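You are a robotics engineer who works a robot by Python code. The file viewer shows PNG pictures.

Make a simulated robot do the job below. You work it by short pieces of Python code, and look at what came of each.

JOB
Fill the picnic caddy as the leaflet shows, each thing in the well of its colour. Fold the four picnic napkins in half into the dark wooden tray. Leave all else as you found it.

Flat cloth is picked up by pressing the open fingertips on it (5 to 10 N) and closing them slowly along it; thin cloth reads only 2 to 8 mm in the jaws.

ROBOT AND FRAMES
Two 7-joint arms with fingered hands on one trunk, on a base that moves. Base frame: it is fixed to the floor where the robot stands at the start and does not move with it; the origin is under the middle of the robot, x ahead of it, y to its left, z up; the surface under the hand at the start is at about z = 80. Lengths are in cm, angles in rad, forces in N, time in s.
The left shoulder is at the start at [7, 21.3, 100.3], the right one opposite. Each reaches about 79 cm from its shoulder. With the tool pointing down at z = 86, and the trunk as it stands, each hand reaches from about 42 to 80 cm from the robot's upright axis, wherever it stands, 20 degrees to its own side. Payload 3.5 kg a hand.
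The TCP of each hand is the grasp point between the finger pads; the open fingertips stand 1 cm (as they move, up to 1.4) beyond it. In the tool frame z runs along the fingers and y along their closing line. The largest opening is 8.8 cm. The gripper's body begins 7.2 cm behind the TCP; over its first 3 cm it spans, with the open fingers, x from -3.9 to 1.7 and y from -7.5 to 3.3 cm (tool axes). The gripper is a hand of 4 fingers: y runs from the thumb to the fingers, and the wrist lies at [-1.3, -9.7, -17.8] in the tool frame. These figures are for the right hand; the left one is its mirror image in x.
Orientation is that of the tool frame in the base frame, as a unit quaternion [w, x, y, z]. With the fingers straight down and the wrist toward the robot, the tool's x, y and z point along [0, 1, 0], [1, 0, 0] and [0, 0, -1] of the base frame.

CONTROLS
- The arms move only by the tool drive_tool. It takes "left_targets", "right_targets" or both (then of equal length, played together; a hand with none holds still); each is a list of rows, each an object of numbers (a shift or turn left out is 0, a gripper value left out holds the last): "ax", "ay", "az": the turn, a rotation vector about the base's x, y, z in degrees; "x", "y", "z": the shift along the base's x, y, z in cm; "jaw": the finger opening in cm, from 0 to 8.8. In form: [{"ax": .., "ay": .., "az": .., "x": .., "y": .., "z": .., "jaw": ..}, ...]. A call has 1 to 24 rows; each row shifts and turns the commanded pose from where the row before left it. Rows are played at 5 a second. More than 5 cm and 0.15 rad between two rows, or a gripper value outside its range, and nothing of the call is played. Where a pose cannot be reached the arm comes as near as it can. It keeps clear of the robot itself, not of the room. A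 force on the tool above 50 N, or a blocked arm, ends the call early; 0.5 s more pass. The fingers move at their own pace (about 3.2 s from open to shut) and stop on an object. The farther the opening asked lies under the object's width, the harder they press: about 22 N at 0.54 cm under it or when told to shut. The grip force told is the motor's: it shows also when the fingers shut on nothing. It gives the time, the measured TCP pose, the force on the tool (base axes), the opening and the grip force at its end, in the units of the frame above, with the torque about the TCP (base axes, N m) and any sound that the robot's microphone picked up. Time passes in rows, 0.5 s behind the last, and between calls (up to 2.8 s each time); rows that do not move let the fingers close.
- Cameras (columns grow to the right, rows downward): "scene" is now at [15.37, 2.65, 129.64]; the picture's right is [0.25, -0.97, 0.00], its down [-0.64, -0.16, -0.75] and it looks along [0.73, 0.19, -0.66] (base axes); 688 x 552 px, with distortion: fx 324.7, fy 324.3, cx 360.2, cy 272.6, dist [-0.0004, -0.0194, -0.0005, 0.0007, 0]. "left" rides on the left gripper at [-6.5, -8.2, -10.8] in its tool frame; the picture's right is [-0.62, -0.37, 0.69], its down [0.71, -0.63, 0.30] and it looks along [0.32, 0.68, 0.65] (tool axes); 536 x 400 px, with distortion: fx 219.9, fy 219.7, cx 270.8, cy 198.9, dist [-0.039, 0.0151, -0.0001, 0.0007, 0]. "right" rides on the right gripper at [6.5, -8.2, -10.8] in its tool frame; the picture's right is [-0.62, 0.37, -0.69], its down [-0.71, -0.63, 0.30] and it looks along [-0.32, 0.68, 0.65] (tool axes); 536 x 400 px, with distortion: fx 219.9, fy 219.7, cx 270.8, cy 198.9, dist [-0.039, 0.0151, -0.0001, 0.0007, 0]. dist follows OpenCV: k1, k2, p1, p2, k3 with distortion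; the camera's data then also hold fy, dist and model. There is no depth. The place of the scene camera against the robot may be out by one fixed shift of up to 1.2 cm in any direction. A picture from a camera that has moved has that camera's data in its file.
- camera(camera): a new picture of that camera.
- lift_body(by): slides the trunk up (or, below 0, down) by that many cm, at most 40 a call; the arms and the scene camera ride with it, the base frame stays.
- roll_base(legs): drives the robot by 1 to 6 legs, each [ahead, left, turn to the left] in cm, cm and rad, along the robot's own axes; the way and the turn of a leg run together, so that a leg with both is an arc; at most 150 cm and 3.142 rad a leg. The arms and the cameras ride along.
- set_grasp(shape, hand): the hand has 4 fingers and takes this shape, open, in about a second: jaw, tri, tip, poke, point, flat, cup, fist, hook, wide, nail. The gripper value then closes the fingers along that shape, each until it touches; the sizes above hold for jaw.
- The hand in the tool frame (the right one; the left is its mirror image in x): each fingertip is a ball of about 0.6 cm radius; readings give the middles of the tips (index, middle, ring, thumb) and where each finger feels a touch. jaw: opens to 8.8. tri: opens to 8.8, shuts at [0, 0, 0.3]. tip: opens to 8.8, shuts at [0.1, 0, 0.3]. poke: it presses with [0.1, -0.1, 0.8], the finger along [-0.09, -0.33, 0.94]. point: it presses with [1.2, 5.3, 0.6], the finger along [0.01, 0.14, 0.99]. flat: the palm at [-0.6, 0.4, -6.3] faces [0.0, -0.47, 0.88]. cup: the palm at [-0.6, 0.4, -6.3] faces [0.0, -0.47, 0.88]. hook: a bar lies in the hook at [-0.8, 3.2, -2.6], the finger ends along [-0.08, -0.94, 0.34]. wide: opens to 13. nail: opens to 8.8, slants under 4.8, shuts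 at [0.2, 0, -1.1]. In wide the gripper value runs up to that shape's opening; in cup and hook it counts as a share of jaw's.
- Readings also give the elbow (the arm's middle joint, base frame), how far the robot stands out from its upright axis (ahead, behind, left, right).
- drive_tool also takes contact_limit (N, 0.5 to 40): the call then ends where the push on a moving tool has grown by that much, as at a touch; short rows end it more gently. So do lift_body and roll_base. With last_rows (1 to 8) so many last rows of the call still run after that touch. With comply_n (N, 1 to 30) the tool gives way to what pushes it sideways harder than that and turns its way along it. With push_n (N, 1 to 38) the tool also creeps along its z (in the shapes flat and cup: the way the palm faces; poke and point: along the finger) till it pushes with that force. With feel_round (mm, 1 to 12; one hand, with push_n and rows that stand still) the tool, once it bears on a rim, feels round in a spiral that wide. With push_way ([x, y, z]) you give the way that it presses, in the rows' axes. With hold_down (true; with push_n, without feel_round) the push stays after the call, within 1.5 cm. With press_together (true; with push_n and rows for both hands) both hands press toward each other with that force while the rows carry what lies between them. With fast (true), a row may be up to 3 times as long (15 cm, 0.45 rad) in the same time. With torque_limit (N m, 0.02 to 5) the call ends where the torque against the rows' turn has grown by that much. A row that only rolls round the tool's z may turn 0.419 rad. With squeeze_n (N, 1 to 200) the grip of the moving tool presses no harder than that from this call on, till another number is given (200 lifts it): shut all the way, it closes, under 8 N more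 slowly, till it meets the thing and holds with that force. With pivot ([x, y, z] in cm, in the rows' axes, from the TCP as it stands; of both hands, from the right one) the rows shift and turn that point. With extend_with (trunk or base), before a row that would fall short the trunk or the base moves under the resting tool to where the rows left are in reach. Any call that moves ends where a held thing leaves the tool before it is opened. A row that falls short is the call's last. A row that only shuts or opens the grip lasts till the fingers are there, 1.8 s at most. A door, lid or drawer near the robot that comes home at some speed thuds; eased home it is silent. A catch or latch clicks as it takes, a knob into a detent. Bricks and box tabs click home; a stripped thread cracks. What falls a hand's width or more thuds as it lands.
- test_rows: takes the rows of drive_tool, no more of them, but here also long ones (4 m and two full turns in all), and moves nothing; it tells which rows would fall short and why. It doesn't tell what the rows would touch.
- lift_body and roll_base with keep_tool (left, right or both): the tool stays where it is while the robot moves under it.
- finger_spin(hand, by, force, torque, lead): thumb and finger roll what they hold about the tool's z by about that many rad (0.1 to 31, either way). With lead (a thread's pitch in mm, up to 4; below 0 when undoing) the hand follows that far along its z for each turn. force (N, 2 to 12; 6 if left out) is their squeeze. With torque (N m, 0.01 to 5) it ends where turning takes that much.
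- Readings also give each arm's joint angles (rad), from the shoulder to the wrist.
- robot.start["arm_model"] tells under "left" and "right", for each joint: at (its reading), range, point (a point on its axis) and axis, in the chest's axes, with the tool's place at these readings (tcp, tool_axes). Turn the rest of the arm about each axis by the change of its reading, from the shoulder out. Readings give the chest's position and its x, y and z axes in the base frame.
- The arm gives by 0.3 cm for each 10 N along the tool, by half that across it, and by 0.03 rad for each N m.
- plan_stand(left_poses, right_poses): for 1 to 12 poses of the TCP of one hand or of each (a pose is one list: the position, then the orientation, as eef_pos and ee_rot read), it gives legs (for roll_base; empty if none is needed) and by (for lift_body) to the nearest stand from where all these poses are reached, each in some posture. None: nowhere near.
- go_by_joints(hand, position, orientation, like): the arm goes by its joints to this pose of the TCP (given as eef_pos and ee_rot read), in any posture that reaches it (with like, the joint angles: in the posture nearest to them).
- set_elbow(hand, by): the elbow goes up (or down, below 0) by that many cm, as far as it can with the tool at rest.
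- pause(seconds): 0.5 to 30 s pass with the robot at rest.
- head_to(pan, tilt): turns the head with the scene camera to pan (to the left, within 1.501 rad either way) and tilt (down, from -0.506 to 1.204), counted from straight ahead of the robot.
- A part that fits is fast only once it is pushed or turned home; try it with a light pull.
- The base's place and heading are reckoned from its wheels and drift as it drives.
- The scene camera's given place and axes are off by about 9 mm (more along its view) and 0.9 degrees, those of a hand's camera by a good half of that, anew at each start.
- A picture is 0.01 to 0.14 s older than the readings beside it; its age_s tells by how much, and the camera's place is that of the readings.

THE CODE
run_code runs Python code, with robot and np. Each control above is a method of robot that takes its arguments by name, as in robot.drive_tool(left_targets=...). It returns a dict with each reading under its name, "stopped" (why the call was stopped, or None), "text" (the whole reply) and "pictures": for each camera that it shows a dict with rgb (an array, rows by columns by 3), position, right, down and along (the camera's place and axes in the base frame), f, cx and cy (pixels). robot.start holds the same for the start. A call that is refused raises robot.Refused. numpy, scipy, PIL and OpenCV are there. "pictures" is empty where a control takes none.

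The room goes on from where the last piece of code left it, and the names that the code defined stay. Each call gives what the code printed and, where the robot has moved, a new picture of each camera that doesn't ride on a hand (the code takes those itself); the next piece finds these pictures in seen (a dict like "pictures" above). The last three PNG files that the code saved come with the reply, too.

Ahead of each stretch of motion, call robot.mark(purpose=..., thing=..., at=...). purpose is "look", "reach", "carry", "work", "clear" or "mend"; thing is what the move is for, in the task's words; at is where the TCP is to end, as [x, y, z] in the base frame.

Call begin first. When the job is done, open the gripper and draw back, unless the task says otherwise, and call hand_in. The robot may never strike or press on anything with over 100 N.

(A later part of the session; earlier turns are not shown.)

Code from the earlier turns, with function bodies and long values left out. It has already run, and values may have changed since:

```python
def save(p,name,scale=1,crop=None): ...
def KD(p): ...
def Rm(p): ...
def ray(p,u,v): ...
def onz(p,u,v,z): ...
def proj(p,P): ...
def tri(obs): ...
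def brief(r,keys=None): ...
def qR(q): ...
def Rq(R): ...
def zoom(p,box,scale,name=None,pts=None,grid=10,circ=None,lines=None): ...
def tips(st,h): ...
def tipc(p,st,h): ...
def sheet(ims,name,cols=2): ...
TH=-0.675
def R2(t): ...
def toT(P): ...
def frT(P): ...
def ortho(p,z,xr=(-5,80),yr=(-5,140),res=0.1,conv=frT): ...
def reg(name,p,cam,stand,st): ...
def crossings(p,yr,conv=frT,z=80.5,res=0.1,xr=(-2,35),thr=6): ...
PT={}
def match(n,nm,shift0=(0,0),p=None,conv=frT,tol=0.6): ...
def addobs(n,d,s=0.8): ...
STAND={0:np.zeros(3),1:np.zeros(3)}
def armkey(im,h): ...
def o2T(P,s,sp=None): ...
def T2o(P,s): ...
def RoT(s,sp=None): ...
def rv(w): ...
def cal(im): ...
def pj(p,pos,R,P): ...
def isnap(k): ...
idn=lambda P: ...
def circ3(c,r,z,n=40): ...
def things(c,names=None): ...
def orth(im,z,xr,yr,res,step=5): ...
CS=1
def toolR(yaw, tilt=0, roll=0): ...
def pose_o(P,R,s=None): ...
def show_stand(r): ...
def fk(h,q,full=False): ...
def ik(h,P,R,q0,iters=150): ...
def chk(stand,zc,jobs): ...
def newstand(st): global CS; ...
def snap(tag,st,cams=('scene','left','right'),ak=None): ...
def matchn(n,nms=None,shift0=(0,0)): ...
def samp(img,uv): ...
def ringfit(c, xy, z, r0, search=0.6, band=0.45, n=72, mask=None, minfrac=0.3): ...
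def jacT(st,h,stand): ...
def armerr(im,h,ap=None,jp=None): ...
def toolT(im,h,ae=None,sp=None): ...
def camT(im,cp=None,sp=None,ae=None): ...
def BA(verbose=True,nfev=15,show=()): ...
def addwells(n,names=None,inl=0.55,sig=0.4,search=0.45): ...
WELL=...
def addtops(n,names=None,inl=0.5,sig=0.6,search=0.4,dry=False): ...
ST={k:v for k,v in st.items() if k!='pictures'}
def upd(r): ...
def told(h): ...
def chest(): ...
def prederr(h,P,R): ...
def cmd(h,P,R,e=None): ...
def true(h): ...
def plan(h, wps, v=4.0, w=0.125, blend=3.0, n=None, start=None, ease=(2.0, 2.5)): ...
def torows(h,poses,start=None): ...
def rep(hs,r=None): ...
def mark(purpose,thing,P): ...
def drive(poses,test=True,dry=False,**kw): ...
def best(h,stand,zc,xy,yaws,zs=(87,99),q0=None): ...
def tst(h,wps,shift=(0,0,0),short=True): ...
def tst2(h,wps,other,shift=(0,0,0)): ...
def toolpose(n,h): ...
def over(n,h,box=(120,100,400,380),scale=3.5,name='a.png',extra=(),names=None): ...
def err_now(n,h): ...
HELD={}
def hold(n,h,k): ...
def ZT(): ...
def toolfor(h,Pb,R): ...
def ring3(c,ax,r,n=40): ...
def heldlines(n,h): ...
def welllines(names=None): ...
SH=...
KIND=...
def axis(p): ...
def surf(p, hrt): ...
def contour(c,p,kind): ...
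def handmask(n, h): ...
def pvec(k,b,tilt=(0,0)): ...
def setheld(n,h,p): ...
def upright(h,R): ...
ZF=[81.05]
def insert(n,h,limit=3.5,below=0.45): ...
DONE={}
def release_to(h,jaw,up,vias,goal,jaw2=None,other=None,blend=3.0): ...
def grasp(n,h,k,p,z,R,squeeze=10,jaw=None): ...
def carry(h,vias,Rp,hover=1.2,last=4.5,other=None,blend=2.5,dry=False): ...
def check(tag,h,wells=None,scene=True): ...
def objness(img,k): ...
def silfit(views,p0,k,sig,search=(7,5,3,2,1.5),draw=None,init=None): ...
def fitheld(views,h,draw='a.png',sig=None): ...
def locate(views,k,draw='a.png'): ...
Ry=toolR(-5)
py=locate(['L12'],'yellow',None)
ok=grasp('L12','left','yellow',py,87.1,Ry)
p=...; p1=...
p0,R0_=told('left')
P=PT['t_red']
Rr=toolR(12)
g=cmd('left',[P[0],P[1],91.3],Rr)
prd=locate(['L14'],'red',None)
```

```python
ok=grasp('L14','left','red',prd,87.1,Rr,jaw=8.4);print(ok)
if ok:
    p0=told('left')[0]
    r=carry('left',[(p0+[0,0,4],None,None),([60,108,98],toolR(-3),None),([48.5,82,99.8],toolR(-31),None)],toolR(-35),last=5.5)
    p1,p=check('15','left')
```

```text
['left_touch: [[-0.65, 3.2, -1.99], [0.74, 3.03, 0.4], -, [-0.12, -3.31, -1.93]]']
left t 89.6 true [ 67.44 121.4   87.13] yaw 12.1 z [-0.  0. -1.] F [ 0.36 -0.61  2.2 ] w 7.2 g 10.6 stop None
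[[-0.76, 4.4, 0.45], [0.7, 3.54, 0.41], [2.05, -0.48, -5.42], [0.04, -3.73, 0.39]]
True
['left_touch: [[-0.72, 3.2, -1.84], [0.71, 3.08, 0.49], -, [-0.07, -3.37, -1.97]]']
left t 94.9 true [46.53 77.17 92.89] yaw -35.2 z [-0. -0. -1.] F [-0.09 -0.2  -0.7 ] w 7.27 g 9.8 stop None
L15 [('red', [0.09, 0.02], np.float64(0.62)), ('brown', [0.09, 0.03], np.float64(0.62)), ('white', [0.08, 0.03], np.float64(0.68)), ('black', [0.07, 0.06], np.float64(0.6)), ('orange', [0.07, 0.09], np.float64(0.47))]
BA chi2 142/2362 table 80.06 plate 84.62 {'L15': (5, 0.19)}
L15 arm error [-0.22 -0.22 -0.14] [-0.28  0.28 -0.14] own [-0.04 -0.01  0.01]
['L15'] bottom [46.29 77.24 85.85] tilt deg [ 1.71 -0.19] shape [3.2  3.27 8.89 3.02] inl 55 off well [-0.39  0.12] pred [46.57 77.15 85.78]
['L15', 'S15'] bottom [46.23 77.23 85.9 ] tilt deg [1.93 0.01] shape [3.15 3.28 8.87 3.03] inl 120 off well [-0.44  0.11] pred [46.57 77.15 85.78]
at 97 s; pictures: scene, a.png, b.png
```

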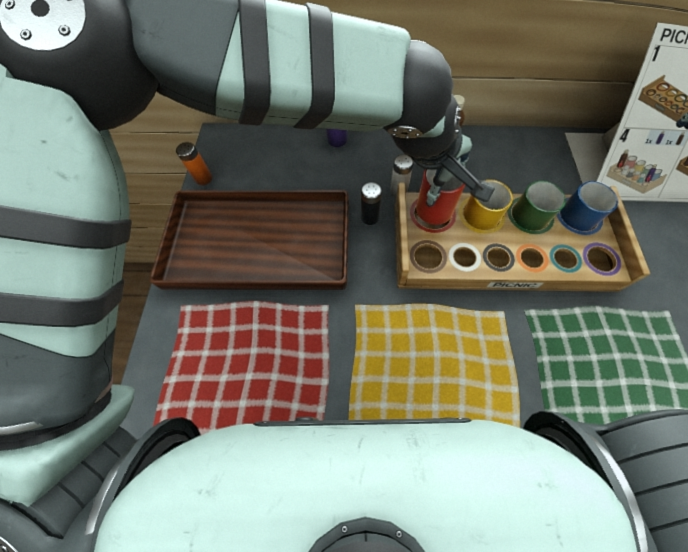

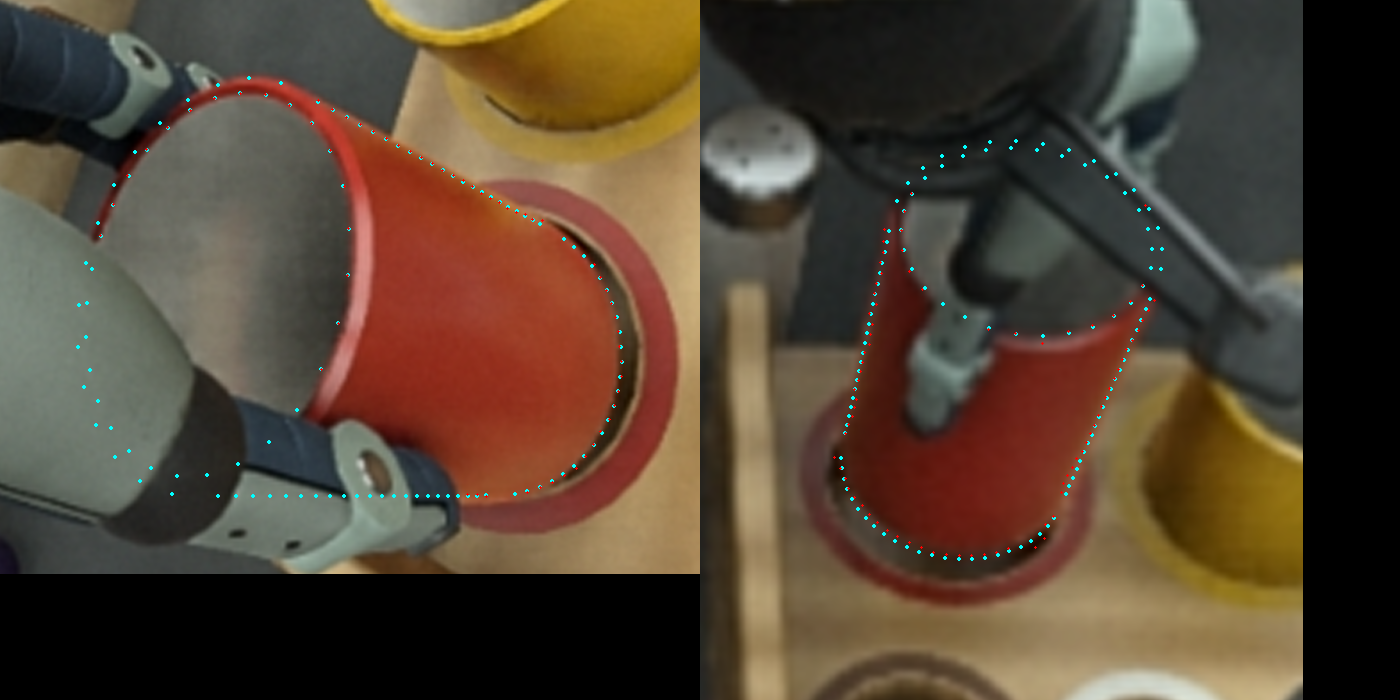

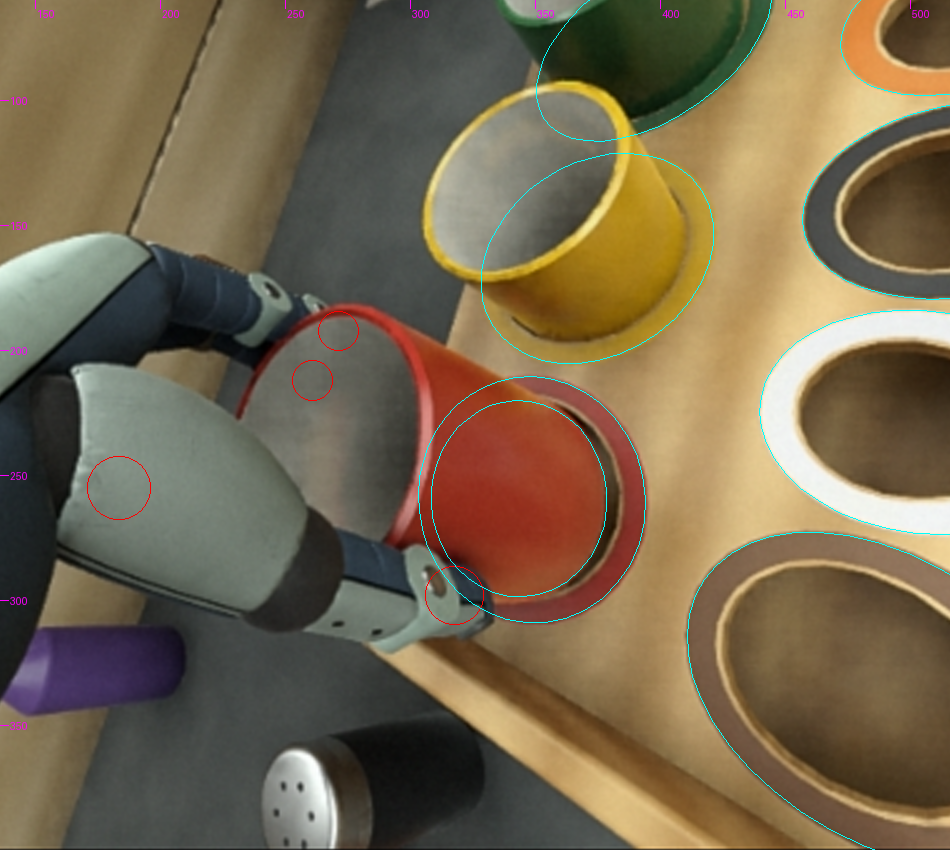

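```python
setheld('L15','left',0.3*p+0.7*p1)
r=insert('L15','left')
for stand in[(-6,80,0),(-5,76,0),(-3,74,0),(-1.5,74,0),(-1.5,68,0)]:
    print(stand)
    for h,k,y1,y2 in[('right','teal',(10,20),(0,10,20)),('left','orange',(15,25),(-30,-45)),('right','black',(20,35),(10,25)),('right','white',(20,30),(15,30)),('left','purple',(0,-10),(-35,-50)),('right','brown',(10,20),(20,35))]:
        print('  ',h,k,best(h,stand,108.3,PT['t_'+k],y1),best(h,stand,108.3,WELL[k],y2),end=';')
    print()
```

```text
['left_touch: [[-0.59, 3.24, -1.95], [0.66, 3.0, 0.38], -, [0.03, -3.31, 0.25]]']
left t 101.0 true [46.7  77.02 88.16] yaw -35.3 z [ 0.03 -0.01 -1.  ] F [ 0.2  -0.09  0.8 ] w 6.23 g 9.9 stop stopped in row 14 (left hand): the force on the tool changed by as much as was asked; the commanded pose now lies on the row's line, as far along as the tool got
bottom now [46.7  77.06 81.13] off [ 0.03 -0.06] stopped in row 14 (left hand): the force on the tool changed by as much as was asked; the commanded pose now lies on the row's line, as far along as the tool got
(-6, 80, 0)
   right teal (20, 0.55) (20, 0.2);   left orange (15, 0.58) (-45, 0.19);   right black (35, 0.37) (10, 0.16);   right white (30, 0.43) (15, 0.24);   left purple (0, -0.9) (-50, -12.06);   right brown (10, 0.11) (20, 0.35);
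(-5, 76, 0)
   right teal (20, 0.47) (20, 0.13);   left orange (15, 0.5) (-45, 0.31);   right black (35, 0.26) (10, 0.17);   right white (30, 0.34) (15, 0.27);   left purple (0, 0.03) (-50, -3.01);   right brown (10, 0.13) (20, 0.42);
(-3, 74, 0)
   right teal (20, 0.46) (20, 0.04);   left orange (15, 0.57) (-45, 0.36);   right black (35, 0.22) (10, 0.13);   right white (30, 0.31) (15, 0.24);   left purple (0, 0.19) (-50, 0.02);   right brown (20, 0.25) (20, 0.37);
(-1.5, 74, 0)
   right teal (20, 0.48) (20, -1.67);   left orange (15, 0.56) (-45, 0.35);   right black (35, 0.23) (10, 0.07);   right white (30, 0.33) (15, 0.19);   left purple (0, 0.38) (-50, -0.15);   right brown (20, 0.31) (20, 0.35);
(-1.5, 68, 0)
   right teal (20, 0.31) (20, -1.21);   left orange (25, 0.39) (-30, 0.39);   right black (35, 0.04) (10, 0.2);   right white (30, 0.14) (15, 0.31);   left purple (0, 0.33) (-50, 0.2);   right brown (20, 0.1) (35, 0.31);
at 101 s; pictures: scene
```

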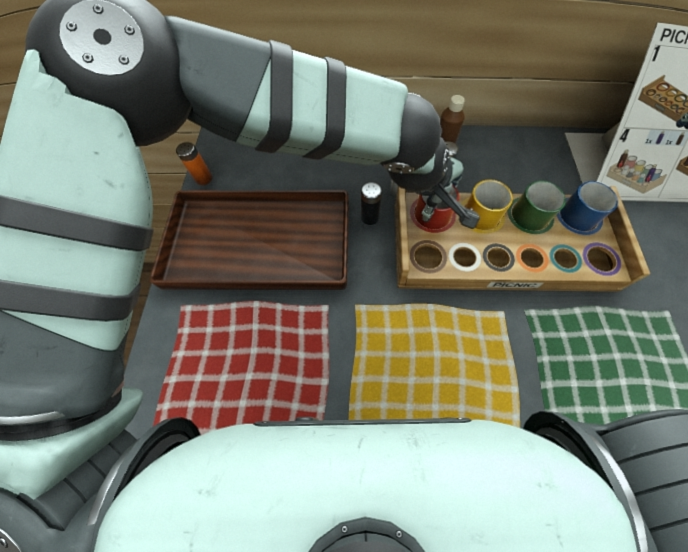

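```python
def robT(): x,y,h=ST['robot x, y, heading'];return o2T([x,y,0],CS),h-TH+STAND[CS][2]
print(robT())
def job(h,k,y1,y2,stand,zg=86.5,dz=0,other=None):
    sh=np.r_[np.array(stand)-robT()[0][:2],dz];P=PT['t_'+k];W=WELL[k]
    p0,R0_=told(h)
    w=[(p0+[0,0,8]+sh,R0_),(np.r_[P[:2],98],toolR(y1)),(np.r_[P[:2],zg],toolR(y1)),(np.r_[P[:2],zg+12],toolR(y1)),(np.r_[W,zg+12],toolR(y2)),(np.r_[W,zg+6],toolR(y2)),(np.r_[W,zg+1],toolR(y2))]
    return tst2(h,w,other,sh) if other else tst(h,w,sh)
for stand,dz in(((-3,70),0),((-2.5,70),4),((-2.5,67),0)):
    print(stand,dz)
    for h,k,y1,y2 in[('right','teal',20,15),('left','teal',-15,-40),('left','orange',25,-35),('left','black',0,-25),('left','white',-10,-20),('left','purple',0,-50),('left','brown',-15,-10)]:
        print('  ',h,k,job(h,k,y1,y2,stand,dz=dz,other=([50,115,102],toolR(0)) if h=='right' else None)[:130])
```

```text
(array([-1.13, 91.  ,  0.  ]), np.float64(0.009761417175387917))
(-3, 70) 0
   right teal every row is in reach
   left teal every row is in reach
   left orange every row is in reach
   left black every row is in reach
   left white every row is in reach
   left purple every row is in reach
   left brown every row is in reach
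(-2.5, 70) 4
   right teal every row is in reach
   left teal every row is in reach
   left orange every row is in reach
   left black every row is in reach
   left white every row is in reach
   left purple every row is in reach
   left brown every row is in reach
(-2.5, 67) 0
   right teal every row is in reach
   left teal every row is in reach
   left orange every row is in reach
   left black every row is in reach
   left white every row is in reach
   left purple every row is in reach
   left brown every row is in reach
at 112 s; pictures: scene
```

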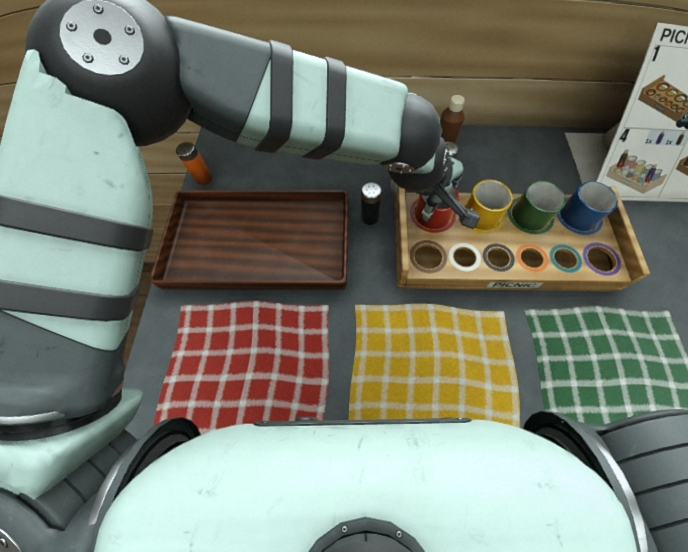

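```python
DONE['red']=True
p0,R0_=told('left')
mark('clear','red cup',p0+[3,0,8])
r=drive({'left':[(p0,R0_,8.3)]+plan('left',[(p0+[0,0,5],None,None),(p0+[4,-1,8.5],toolR(-28),6.0)],blend=2)})
mark('reach','teal shaker',PT['t_teal']-[0,0,2])
r=upd(robot.roll_base(legs=[[-1.6,-21,0]],keep_tool='left'));newstand(r);rep(['left','right']);print(robT())
snap('16',ST,('scene','left'))
matchn('S16',['yellow','green','blue']);addwells('S16',['brown','white','black','orange','teal','purple']);addtops('L16',['teal','white','brown','purple','black']);BA(False,show=('L16',));print(robT())
```

```text
left t 115.8 true [50.76 76.05 96.66] yaw -27.9 z [-0. -0. -1.] F [-0.11 -0.34  0.1 ] w 5.83 g 0.1 stop None
left t 121.1 true [50.92 75.74 96.68] yaw -27.8 z [-0.01 -0.   -1.  ] F [ 0.09 -0.44  0.3 ] w 5.9 g 0.1 stop None
right t 121.1 true [ 45.57  20.54 100.77] yaw -10.0 z [-0.01  0.   -1.  ] F [-0.14  0.02  0.  ] w 8.06 g 0.1 stop None
(array([-2.33, 69.15,  0.  ]), np.float64(0.008761417175387917))
S16 yellow 33 38 [0.08 0.03]
S16 green 28 35 [ 0.08 -0.22]
S16 blue 21 26 [ 0.1  -0.45]
S16 [('brown', [0.0, 0.08], np.float64(0.97)), ('white', [0.01, 0.09], np.float64(0.89)), ('black', [0.02, 0.08], np.float64(0.97)), ('orange', [-0.0, 0.07], np.float64(0.85)), ('teal', [0.01, 0.08], np.float64(1.0)), ('purple', [-0.01, 0.05], np.float64(1.0))]
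L16 [('teal', [0.16, 0.02], np.float64(1.62), np.float64(0.82)), ('purple', [0.26, 0.2], np.float64(1.34), np.float64(0.62))]
BA chi2 148/2551 table 80.06 plate 84.61 {'L16': (2, 0.22)}
L16 arm error [-0.1  -0.17 -0.22] [-0.17  0.18 -0.14] own [-0.03  0.02 -0.04]
(array([-2.34, 69.09,  0.  ]), np.float64(0.00875244498447686))
at 123 s; pictures: scene
```

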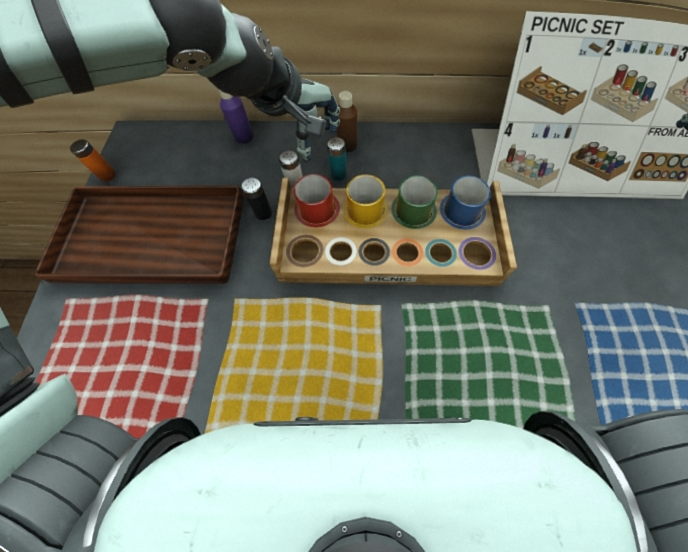

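```python
snap('16r',ST,('right',))
sheet([zoom(cal('S16'),(490,0,688,205),4.5,grid=0),zoom(cal('R16r'),(0,0,536,400),1.8,grid=0)],'c.png')
SH['shaker']=dict(rb=1.7,rt=1.72,H=8.55,ri=0)
P=PT['t_teal'];Rt=toolR(-18);g=cmd('left',[P[0],P[1],90.8],Rt)
mark('reach','teal shaker',[P[0],P[1],86.7])
r=drive({'left':plan('left',[(g[0]+[-1,0.3,3.5],g[1],None),(g[0],g[1],None)],blend=2.5,v=3.5)})
snap('17',ST,('left',));addtops('L17',['brown','teal'],inl=0.55);BA(False,show=('L17',))
pt=locate(['L17'],'teal')
```

```text
left t 127.6 true [58.6  73.65 90.73] yaw -18.1 z [ 0.    0.01 -1.  ] F [-0.17 -0.27  0.5 ] w 5.9 g 0.1 stop None
L17 [('teal', [-0.0, -0.04], np.float64(1.69), np.float64(0.6))]
BA chi2 148/2559 table 80.05 plate 84.61 {'L17': (1, 0.07)}
L17 arm error [-0.11 -0.19 -0.24] [-0.19  0.17 -0.14] own [0.   0.01 0.  ]
teal at [58.8  73.71 80.  ] shape [1.79 1.77 8.52 0.  ] inl 66 was [58.66 73.68 88.71] tool [58.6  73.67 90.73]
at 129 s; pictures: scene, c.png, a.png
```

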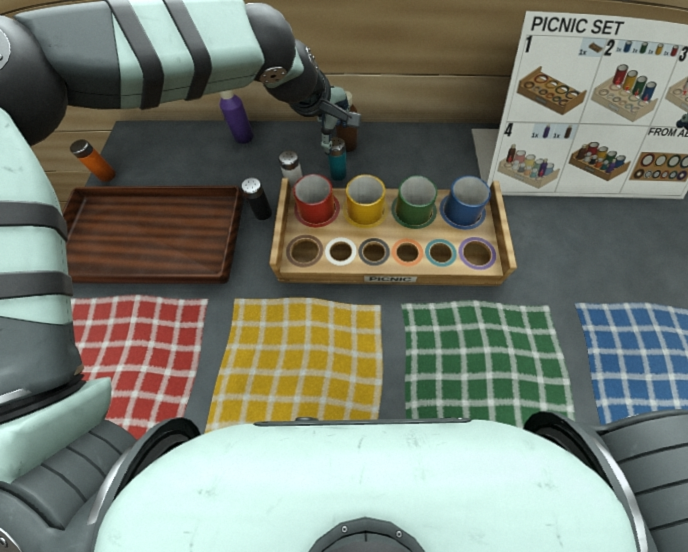

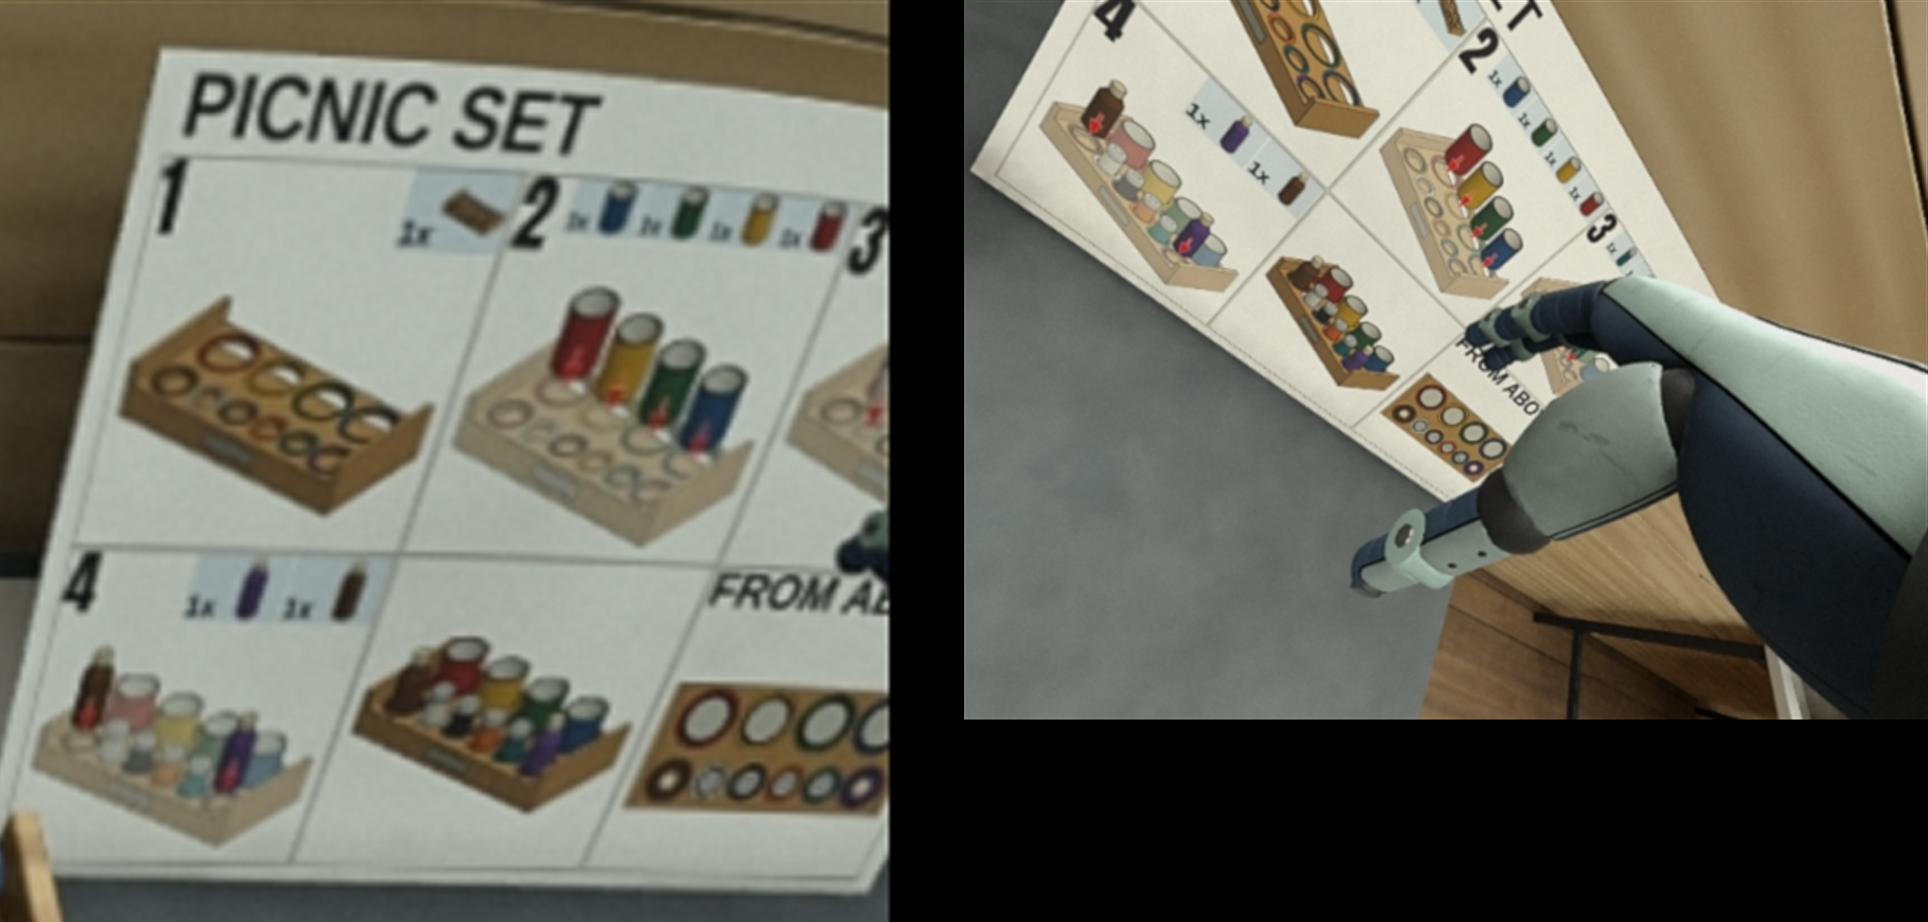

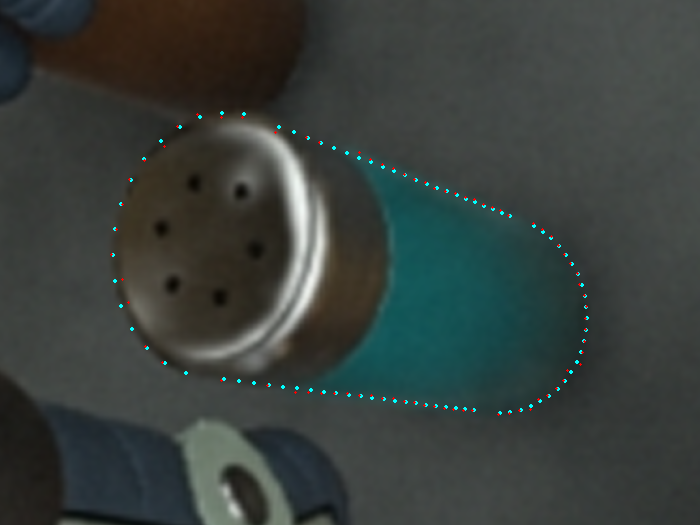

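```python
SH['shaker']=dict(rb=1.75,rt=1.75,H=8.55,ri=0)
ok=grasp('L17','left','teal',pt,86.5,Rt,squeeze=9);print(ok)
if ok:
    p0=told('left')[0];W=WELL['teal']
    r=carry('left',[(p0+[0,0,12.5],None,None)],toolR(-38),last=6.7,blend=2.5)
    p1,p=check('18','left')
```

```text
['left_touch: [[-0.67, 1.6, 0.39], [0.59, 1.71, 0.29], -, [0.07, -1.8, 0.25]]']
left t 133.6 true [58.81 73.69 86.54] yaw -18.2 z [-0. -0. -1.] F [ 0.25 -0.31  1.3 ] w 2.84 g 9.2 stop None
[[-0.78, 1.99, 0.4], [0.63, 1.9, 0.28], [2.08, -0.39, -5.44], [-0.04, -2.32, 0.23]]
True
['left_touch: [[-0.75, 1.68, 0.42], [0.58, 1.68, 0.39], -, [-0.11, -1.79, 0.2]]']
left t 138.2 true [37.12 55.02 92.32] yaw -37.7 z [-0. -0. -1.] F [ 0.03 -0.36  0.  ] w 2.84 g 9.0 stop None
L18 [('black', [0.09, 0.01], np.float64(0.49)), ('orange', [0.08, 0.01], np.float64(0.93)), ('teal', [0.08, 0.02], np.float64(0.71)), ('purple', [0.06, 0.03], np.float64(1.0))]
BA chi2 149/2573 table 80.07 plate 84.63 {'L18': (4, 0.12)}
L18 arm error [-0.26 -0.18 -0.14] [-0.3   0.36 -0.17] own [-0.04 -0.    0.  ]
['L18'] bottom [36.99 55.09 85.78] tilt deg [-1.53 -0.57] shape [1.75 1.75 8.54 0.  ] inl 44 off well [-0.12 -0.03] pred [37.01 55.04 85.78]
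['L18', 'S18'] bottom [36.95 55.06 85.8 ] tilt deg [-0.62 -0.32] shape [1.73 1.7  8.55 0.  ] inl 88 off well [-0.17 -0.06] pred [37.01 55.04 85.78]
at 140 s; pictures: scene, a.png, b.png
```

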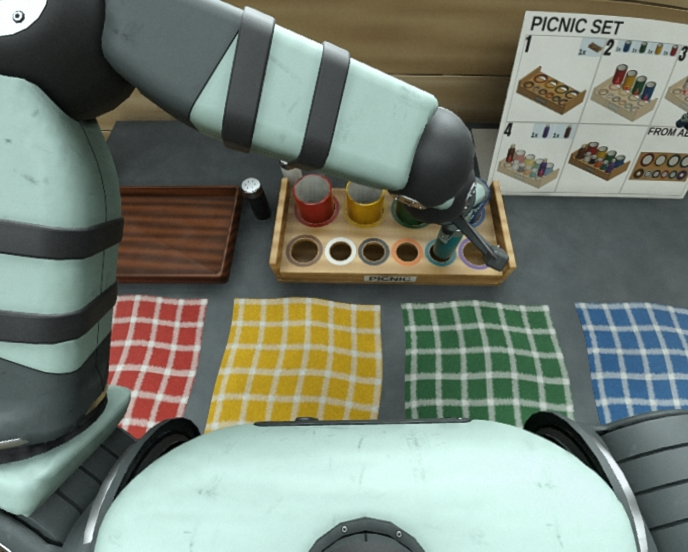

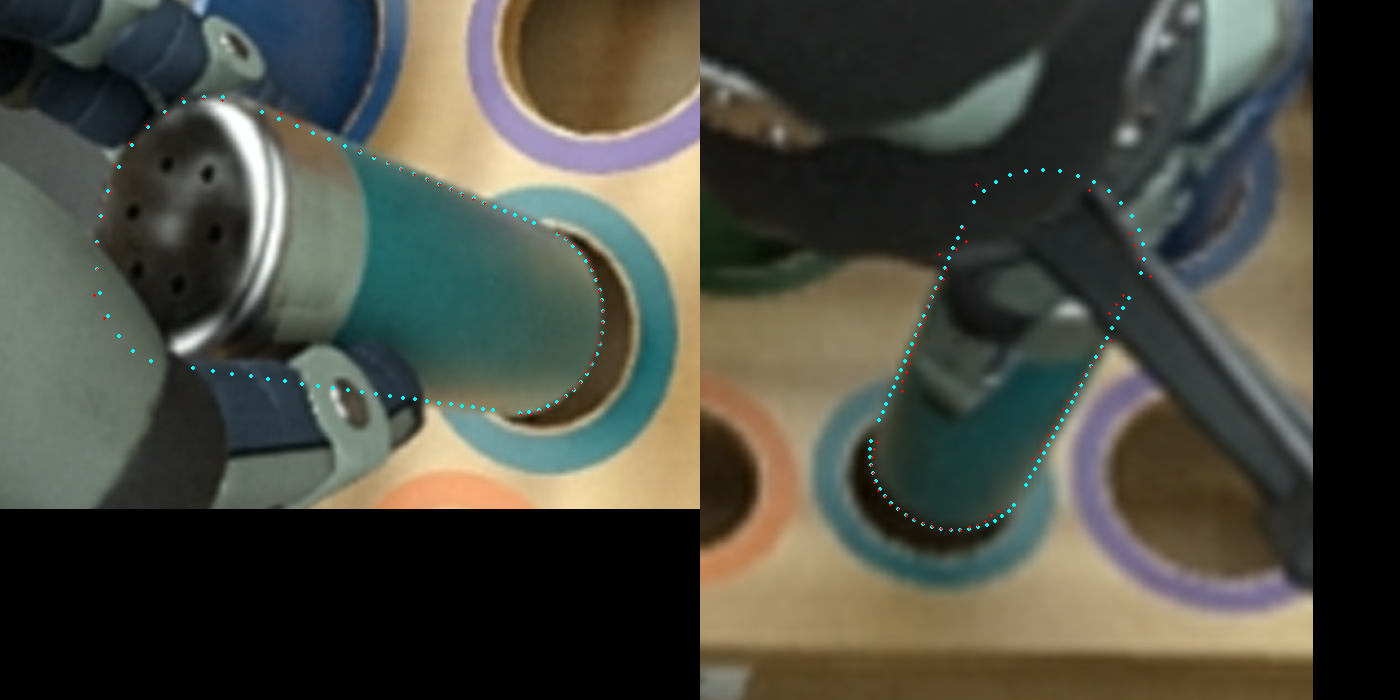

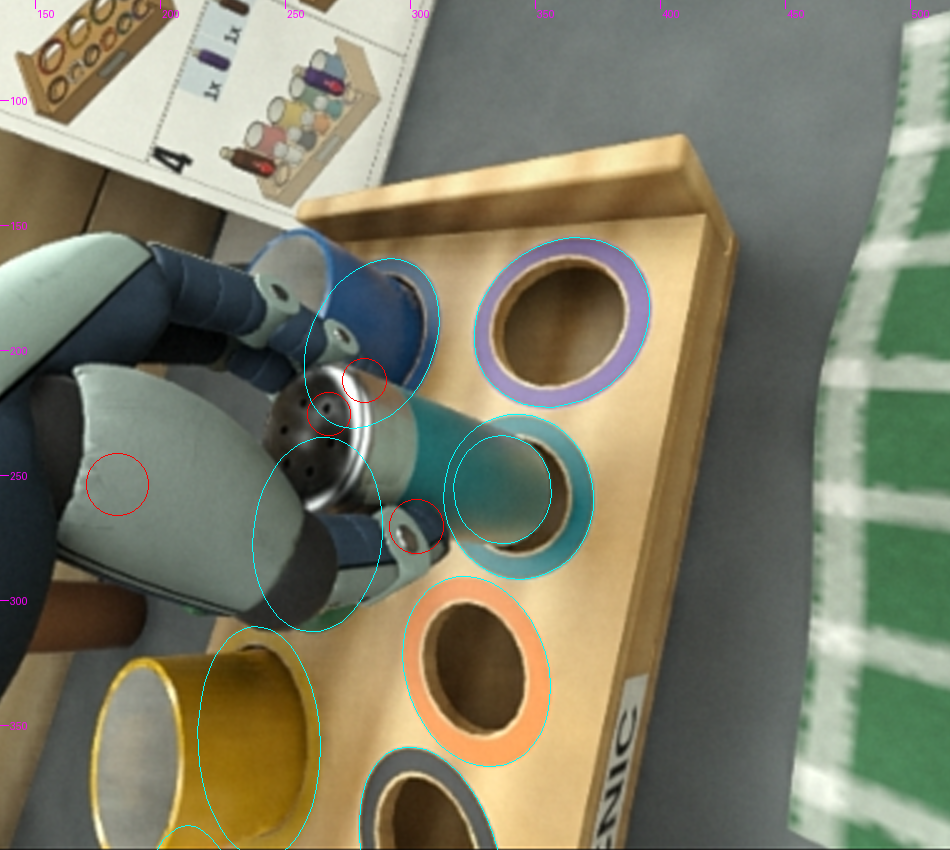

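```python
def bottom(n,h):
    e=err_now(n,h);P,R=told(h);return P+e[:3]+rv(e[3:])@R@HELD[h]['b']
def seat(n,h,p):
    setheld(n,h,p);r=insert(n,h);b=bottom(n,h);return b[2]<81.7
def letgo_to(h,jaw,up,vias,k2,yaw2,zpre,zg,jaw2=None,roll=0):
    k=HELD[h]['k'];DONE[k]=True;p0,R0_=told(h)
    mark('clear',k+' '+KIND[k],p0+[0,0,up]);drive({h:[(p0,R0_,jaw)]})
    P=PT['t_'+k2];Rn=toolR(yaw2,0,roll);g=cmd(h,[P[0],P[1],zpre],Rn)
    mark('reach',k2+' '+KIND[k2],[P[0],P[1],zg])
    drive({h:plan(h,[(p0+[0,0,up],None,None)]+[(a,b,jaw2) for a,b in vias]+[(g[0]+[0,0,4],g[1],jaw2),(g[0],g[1],jaw2)],blend=2.5)});return Rn
if seat('L18','left',0.7*p+0.3*p1):
    Rn=letgo_to('left',5.6,7,[([47,90,97],toolR(-3))],'orange',27,90.8,86.5)
    snap('19',ST,('scene','left'));pn=locate(['L19'],'orange')
```

```text
['left_touch: [[-0.76, 1.55, 0.34], [0.62, 1.49, 0.33], -, [-0.06, -1.89, 0.16]]']
left t 144.4 true [37.34 55.04 87.73] yaw -37.7 z [-0.01 -0.01 -1.  ] F [ 0.3  -0.53  1.  ] w 2.95 g 8.9 stop stopped in row 14 (left hand): the force on the tool changed by as much as was asked; the commanded pose now lies on the row's line, as far along as the tool got
bottom now [37.16 55.05 81.19] off [ 0.05 -0.08] stopped in row 14 (left hand): the force on the tool changed by as much as was asked; the commanded pose now lies on the row's line, as far along as the tool got
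left t 146.6 true [37.42 55.14 87.66] yaw -37.7 z [-0.01 -0.01 -1.  ] F [ 0.39 -0.33  0.1 ] w 5.51 g 0.1 stop None
left t 153.5 true [ 59.   123.91  90.8 ] yaw 27.1 z [-0.   -0.01 -1.  ] F [ 0.62 -0.14  0.1 ] w 5.58 g 0.1 stop None
orange at [ 59.11 123.79  80.02] shape [1.85 1.78 8.45 0.  ] inl 74 was [ 59.11 123.87  88.54] tool [ 59.   123.91  90.8 ]
at 155 s; pictures: scene, a.png
```

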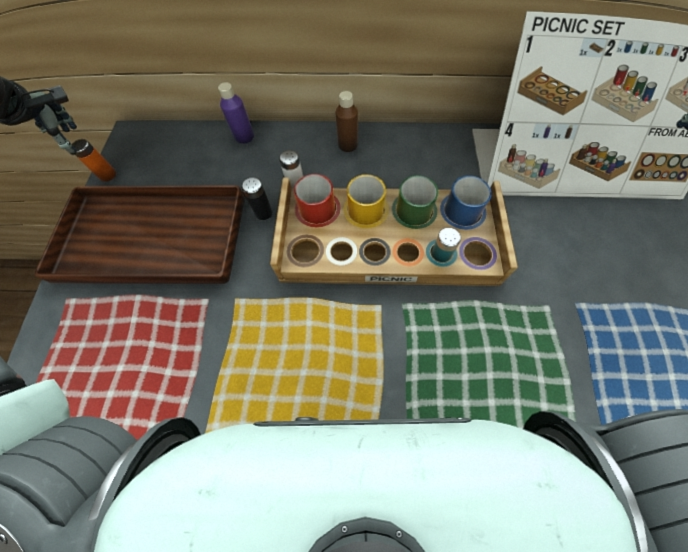

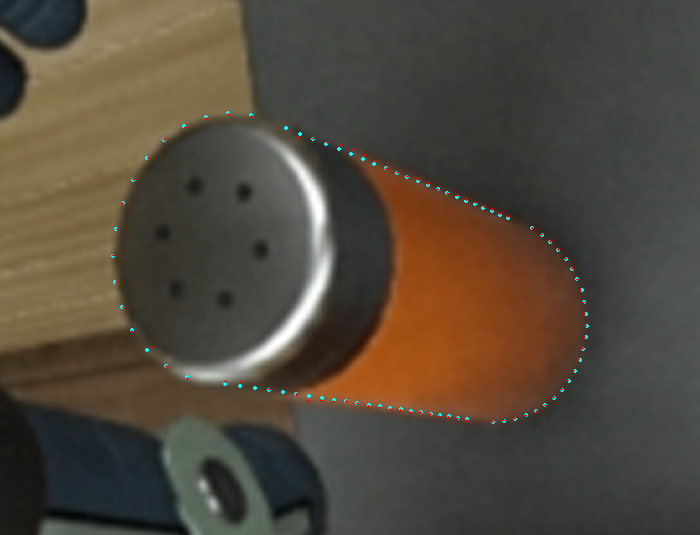

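```python
ok=grasp('L19','left','orange',pn,86.5,Rn,squeeze=9);print(ok)
if ok:
    p0=told('left')[0]
    r=carry('left',[(p0+[0,0,6.5],None,None),([42,91,97.7],toolR(-2),None)],toolR(-27),last=5.2,blend=2.5)
    p1,p=check('20','left')
```

```text
['left_touch: [[-0.67, 1.57, 0.29], [0.64, 1.5, 0.22], -, [-0.11, -1.83, 0.34]]']
left t 159.2 true [ 59.1  123.78  86.5 ] yaw 26.9 z [ 0.  0. -1.] F [-0.16 -0.12  0.1 ] w 2.99 g 9.1 stop None
[[-0.74, 2.0, 0.29], [0.83, 1.84, 0.33], [2.1, -0.6, -4.97], [0.04, -2.37, 0.22]]
True
['left_touch: [[-0.55, 1.61, 0.4], [0.58, 1.49, 0.3], -, [0.02, -1.98, 0.28]]']
left t 165.6 true [37.29 60.82 92.32] yaw -26.8 z [-0.  0. -1.] F [-0.02 -0.14 -0.5 ] w 2.81 g 9.0 stop None
L20 [('white', [0.11, 0.01], np.float64(0.65)), ('black', [0.09, -0.01], np.float64(0.86)), ('orange', [0.09, -0.02], np.float64(0.64)), ('purple', [0.06, -0.03], np.float64(0.92))]
BA chi2 150/2587 table 80.08 plate 84.64 {'L20': (4, 0.14)}
L20 arm error [-0.27 -0.16 -0.18] [-0.32  0.39 -0.18] own [-0.05  0.02 -0.02]
['L20'] bottom [36.97 60.91 85.82] tilt deg [1.88 0.25] shape [1.79 1.75 8.55 0.  ] inl 48 off well [-0.27 -0.01] pred [37.16 60.88 85.81]
['L20', 'S20'] bottom [36.97 60.96 85.73] tilt deg [ 4.05 -1.36] shape [1.79 1.76 8.52 0.  ] inl 93 off well [-0.27  0.04] pred [37.16 60.88 85.81]
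at 167 s; pictures: scene, a.png, b.png
```

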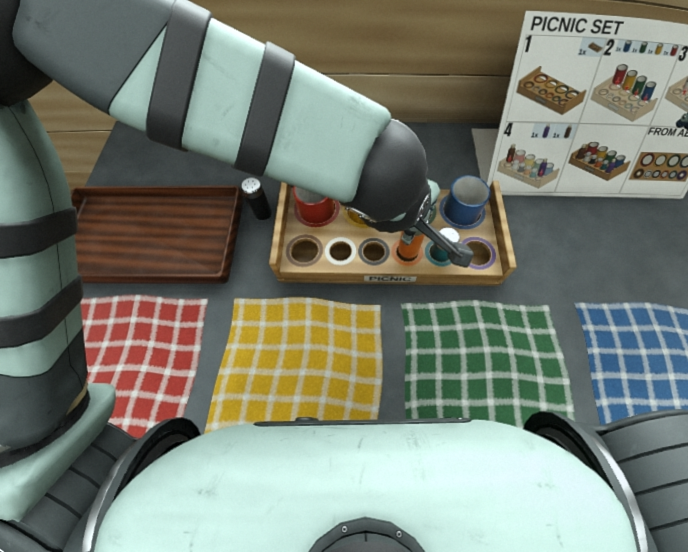

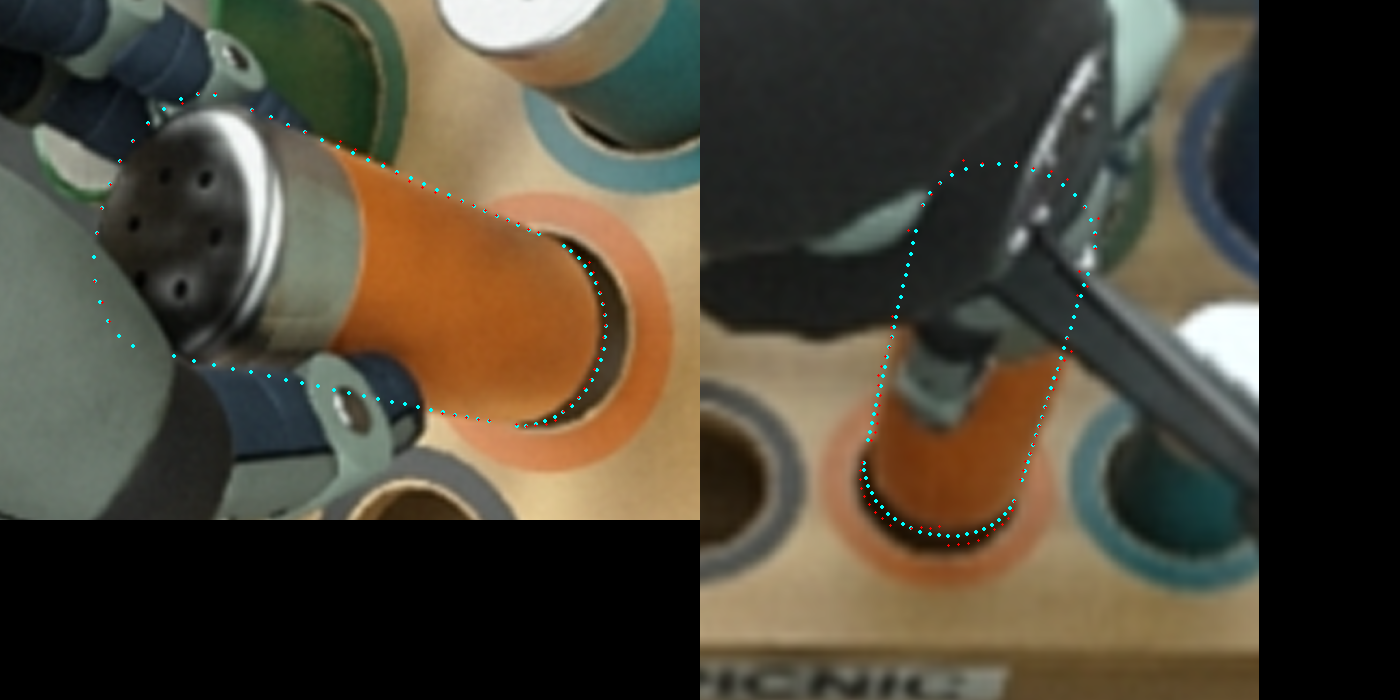

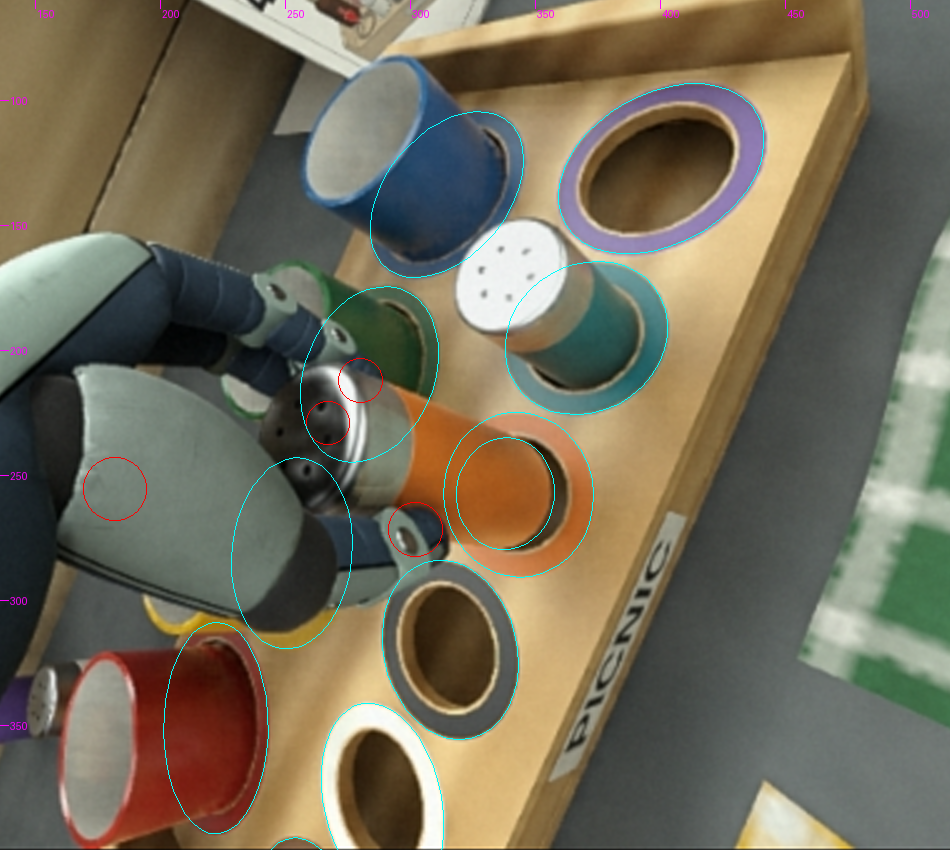

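```python
def predp(n,h):
    t,R=toolpose(n,h);H=HELD[h];ax=R@H['ax'];return pvec(H['k'],t+R@H['b'],ax[:2]/ax[2])
if seat('L20','left',0.6*p1+0.4*predp('L20','left')):
    Rn=letgo_to('left',5.6,7,[],'black',0,90.8,86.5)
    snap('21',ST,('scene','left'));pn=locate(['L21'],'black')
```

```text
['left_touch: [[-0.55, 1.61, 0.24], [0.47, 1.53, 0.33], -, [-0.02, -1.85, 0.36]]']
left t 171.7 true [37.35 60.88 87.67] yaw -26.9 z [ 0.02  0.   -1.  ] F [0.22 0.05 0.6 ] w 2.95 g 8.9 stop stopped in row 14 (left hand): the force on the tool changed by as much as was asked; the commanded pose now lies on the row's line, as far along as the tool got
bottom now [37.33 60.96 81.17] off [0.08 0.04] stopped in row 14 (left hand): the force on the tool changed by as much as was asked; the commanded pose now lies on the row's line, as far along as the tool got
left t 174.0 true [37.36 60.89 87.67] yaw -26.9 z [ 0.02  0.   -1.  ] F [ 0.28 -0.03  0.1 ] w 5.72 g 0.1 stop None
left t 177.7 true [48.94 88.47 90.83] yaw -0.3 z [-0.  0. -1.] F [ 0.25 -0.31  0.7 ] w 5.72 g 0.1 stop None
black at [48.88 88.58 80.02] shape [1.75 1.71 8.51 0.  ] inl 55 was [48.91 88.49 88.56] tool [48.94 88.47 90.83]
at 179 s; pictures: scene, a.png
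```

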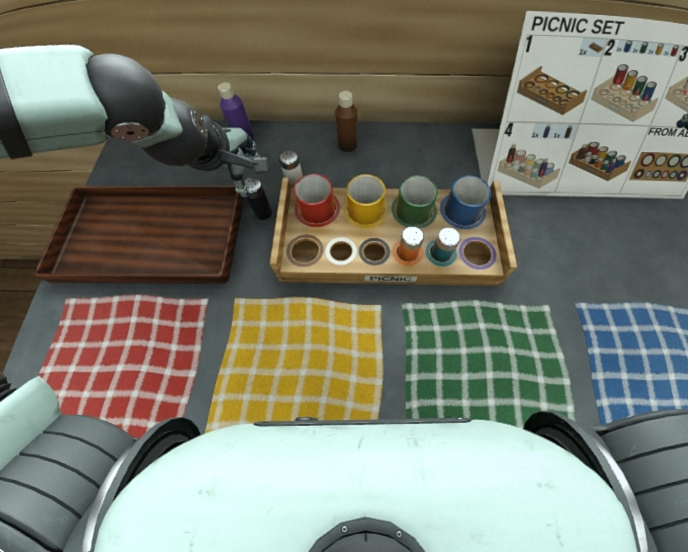

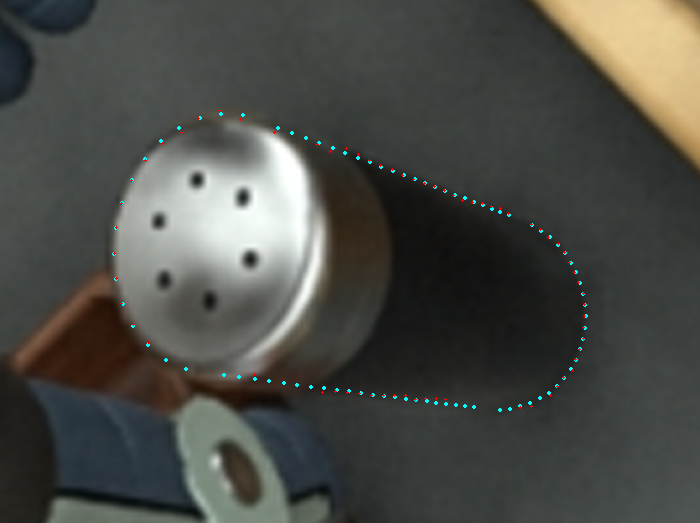

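```python
ok=grasp('L21','left','black',pn,86.5,Rn,squeeze=9);print(ok)
if ok:
    p0=told('left')[0]
    r=carry('left',[(p0+[0,0,12],None,None)],toolR(-20),last=6.0,blend=2.5)
    p1,p=check('22','left')
```

```text
['left_touch: [[-0.7, 1.62, 0.35], [0.56, 1.51, 0.31], -, [-0.13, -1.96, 0.16]]']
left t 183.4 true [48.81 88.6  86.48] yaw 0.1 z [-0. -0. -1.] F [-0.23 -0.19  0.4 ] w 2.95 g 8.6 stop None
[[-0.73, 1.91, 0.3], [0.86, 1.92, 0.26], [2.07, -0.6, -4.99], [-0.01, -2.4, 0.19]]
True
['left_touch: [[-0.58, 1.51, 0.27], [0.58, 1.53, 0.26], -, [-0.19, -1.9, 0.32]]']
left t 187.2 true [37.32 66.72 92.3 ] yaw -19.8 z [ 0. -0. -1.] F [-0.09 -0.2  -0.3 ] w 2.84 g 8.9 stop None
L22 [('brown', [0.09, -0.01], np.float64(0.74)), ('white', [0.08, -0.01], np.float64(0.76)), ('black', [0.07, -0.02], np.float64(0.75)), ('purple', [0.03, -0.02], np.float64(0.75))]
BA chi2 151/2601 table 80.07 plate 84.63 {'L22': (4, 0.14)}
L22 arm error [-0.25 -0.16 -0.19] [-0.33  0.42 -0.17] own [-0.04  0.02 -0.01]
['L22'] bottom [36.68 66.49 85.81] tilt deg [3.95 2.46] shape [1.72 1.72 8.56 0.  ] inl 45 off well [-0.7  -0.24] pred [37.33 66.69 85.83]
['L22', 'S22'] bottom [36.7  66.51 85.78] tilt deg [3.66 2.43] shape [1.73 1.75 8.56 0.  ] inl 85 off well [-0.67 -0.22] pred [37.33 66.69 85.83]
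at 189 s; pictures: scene, a.png, b.png
```

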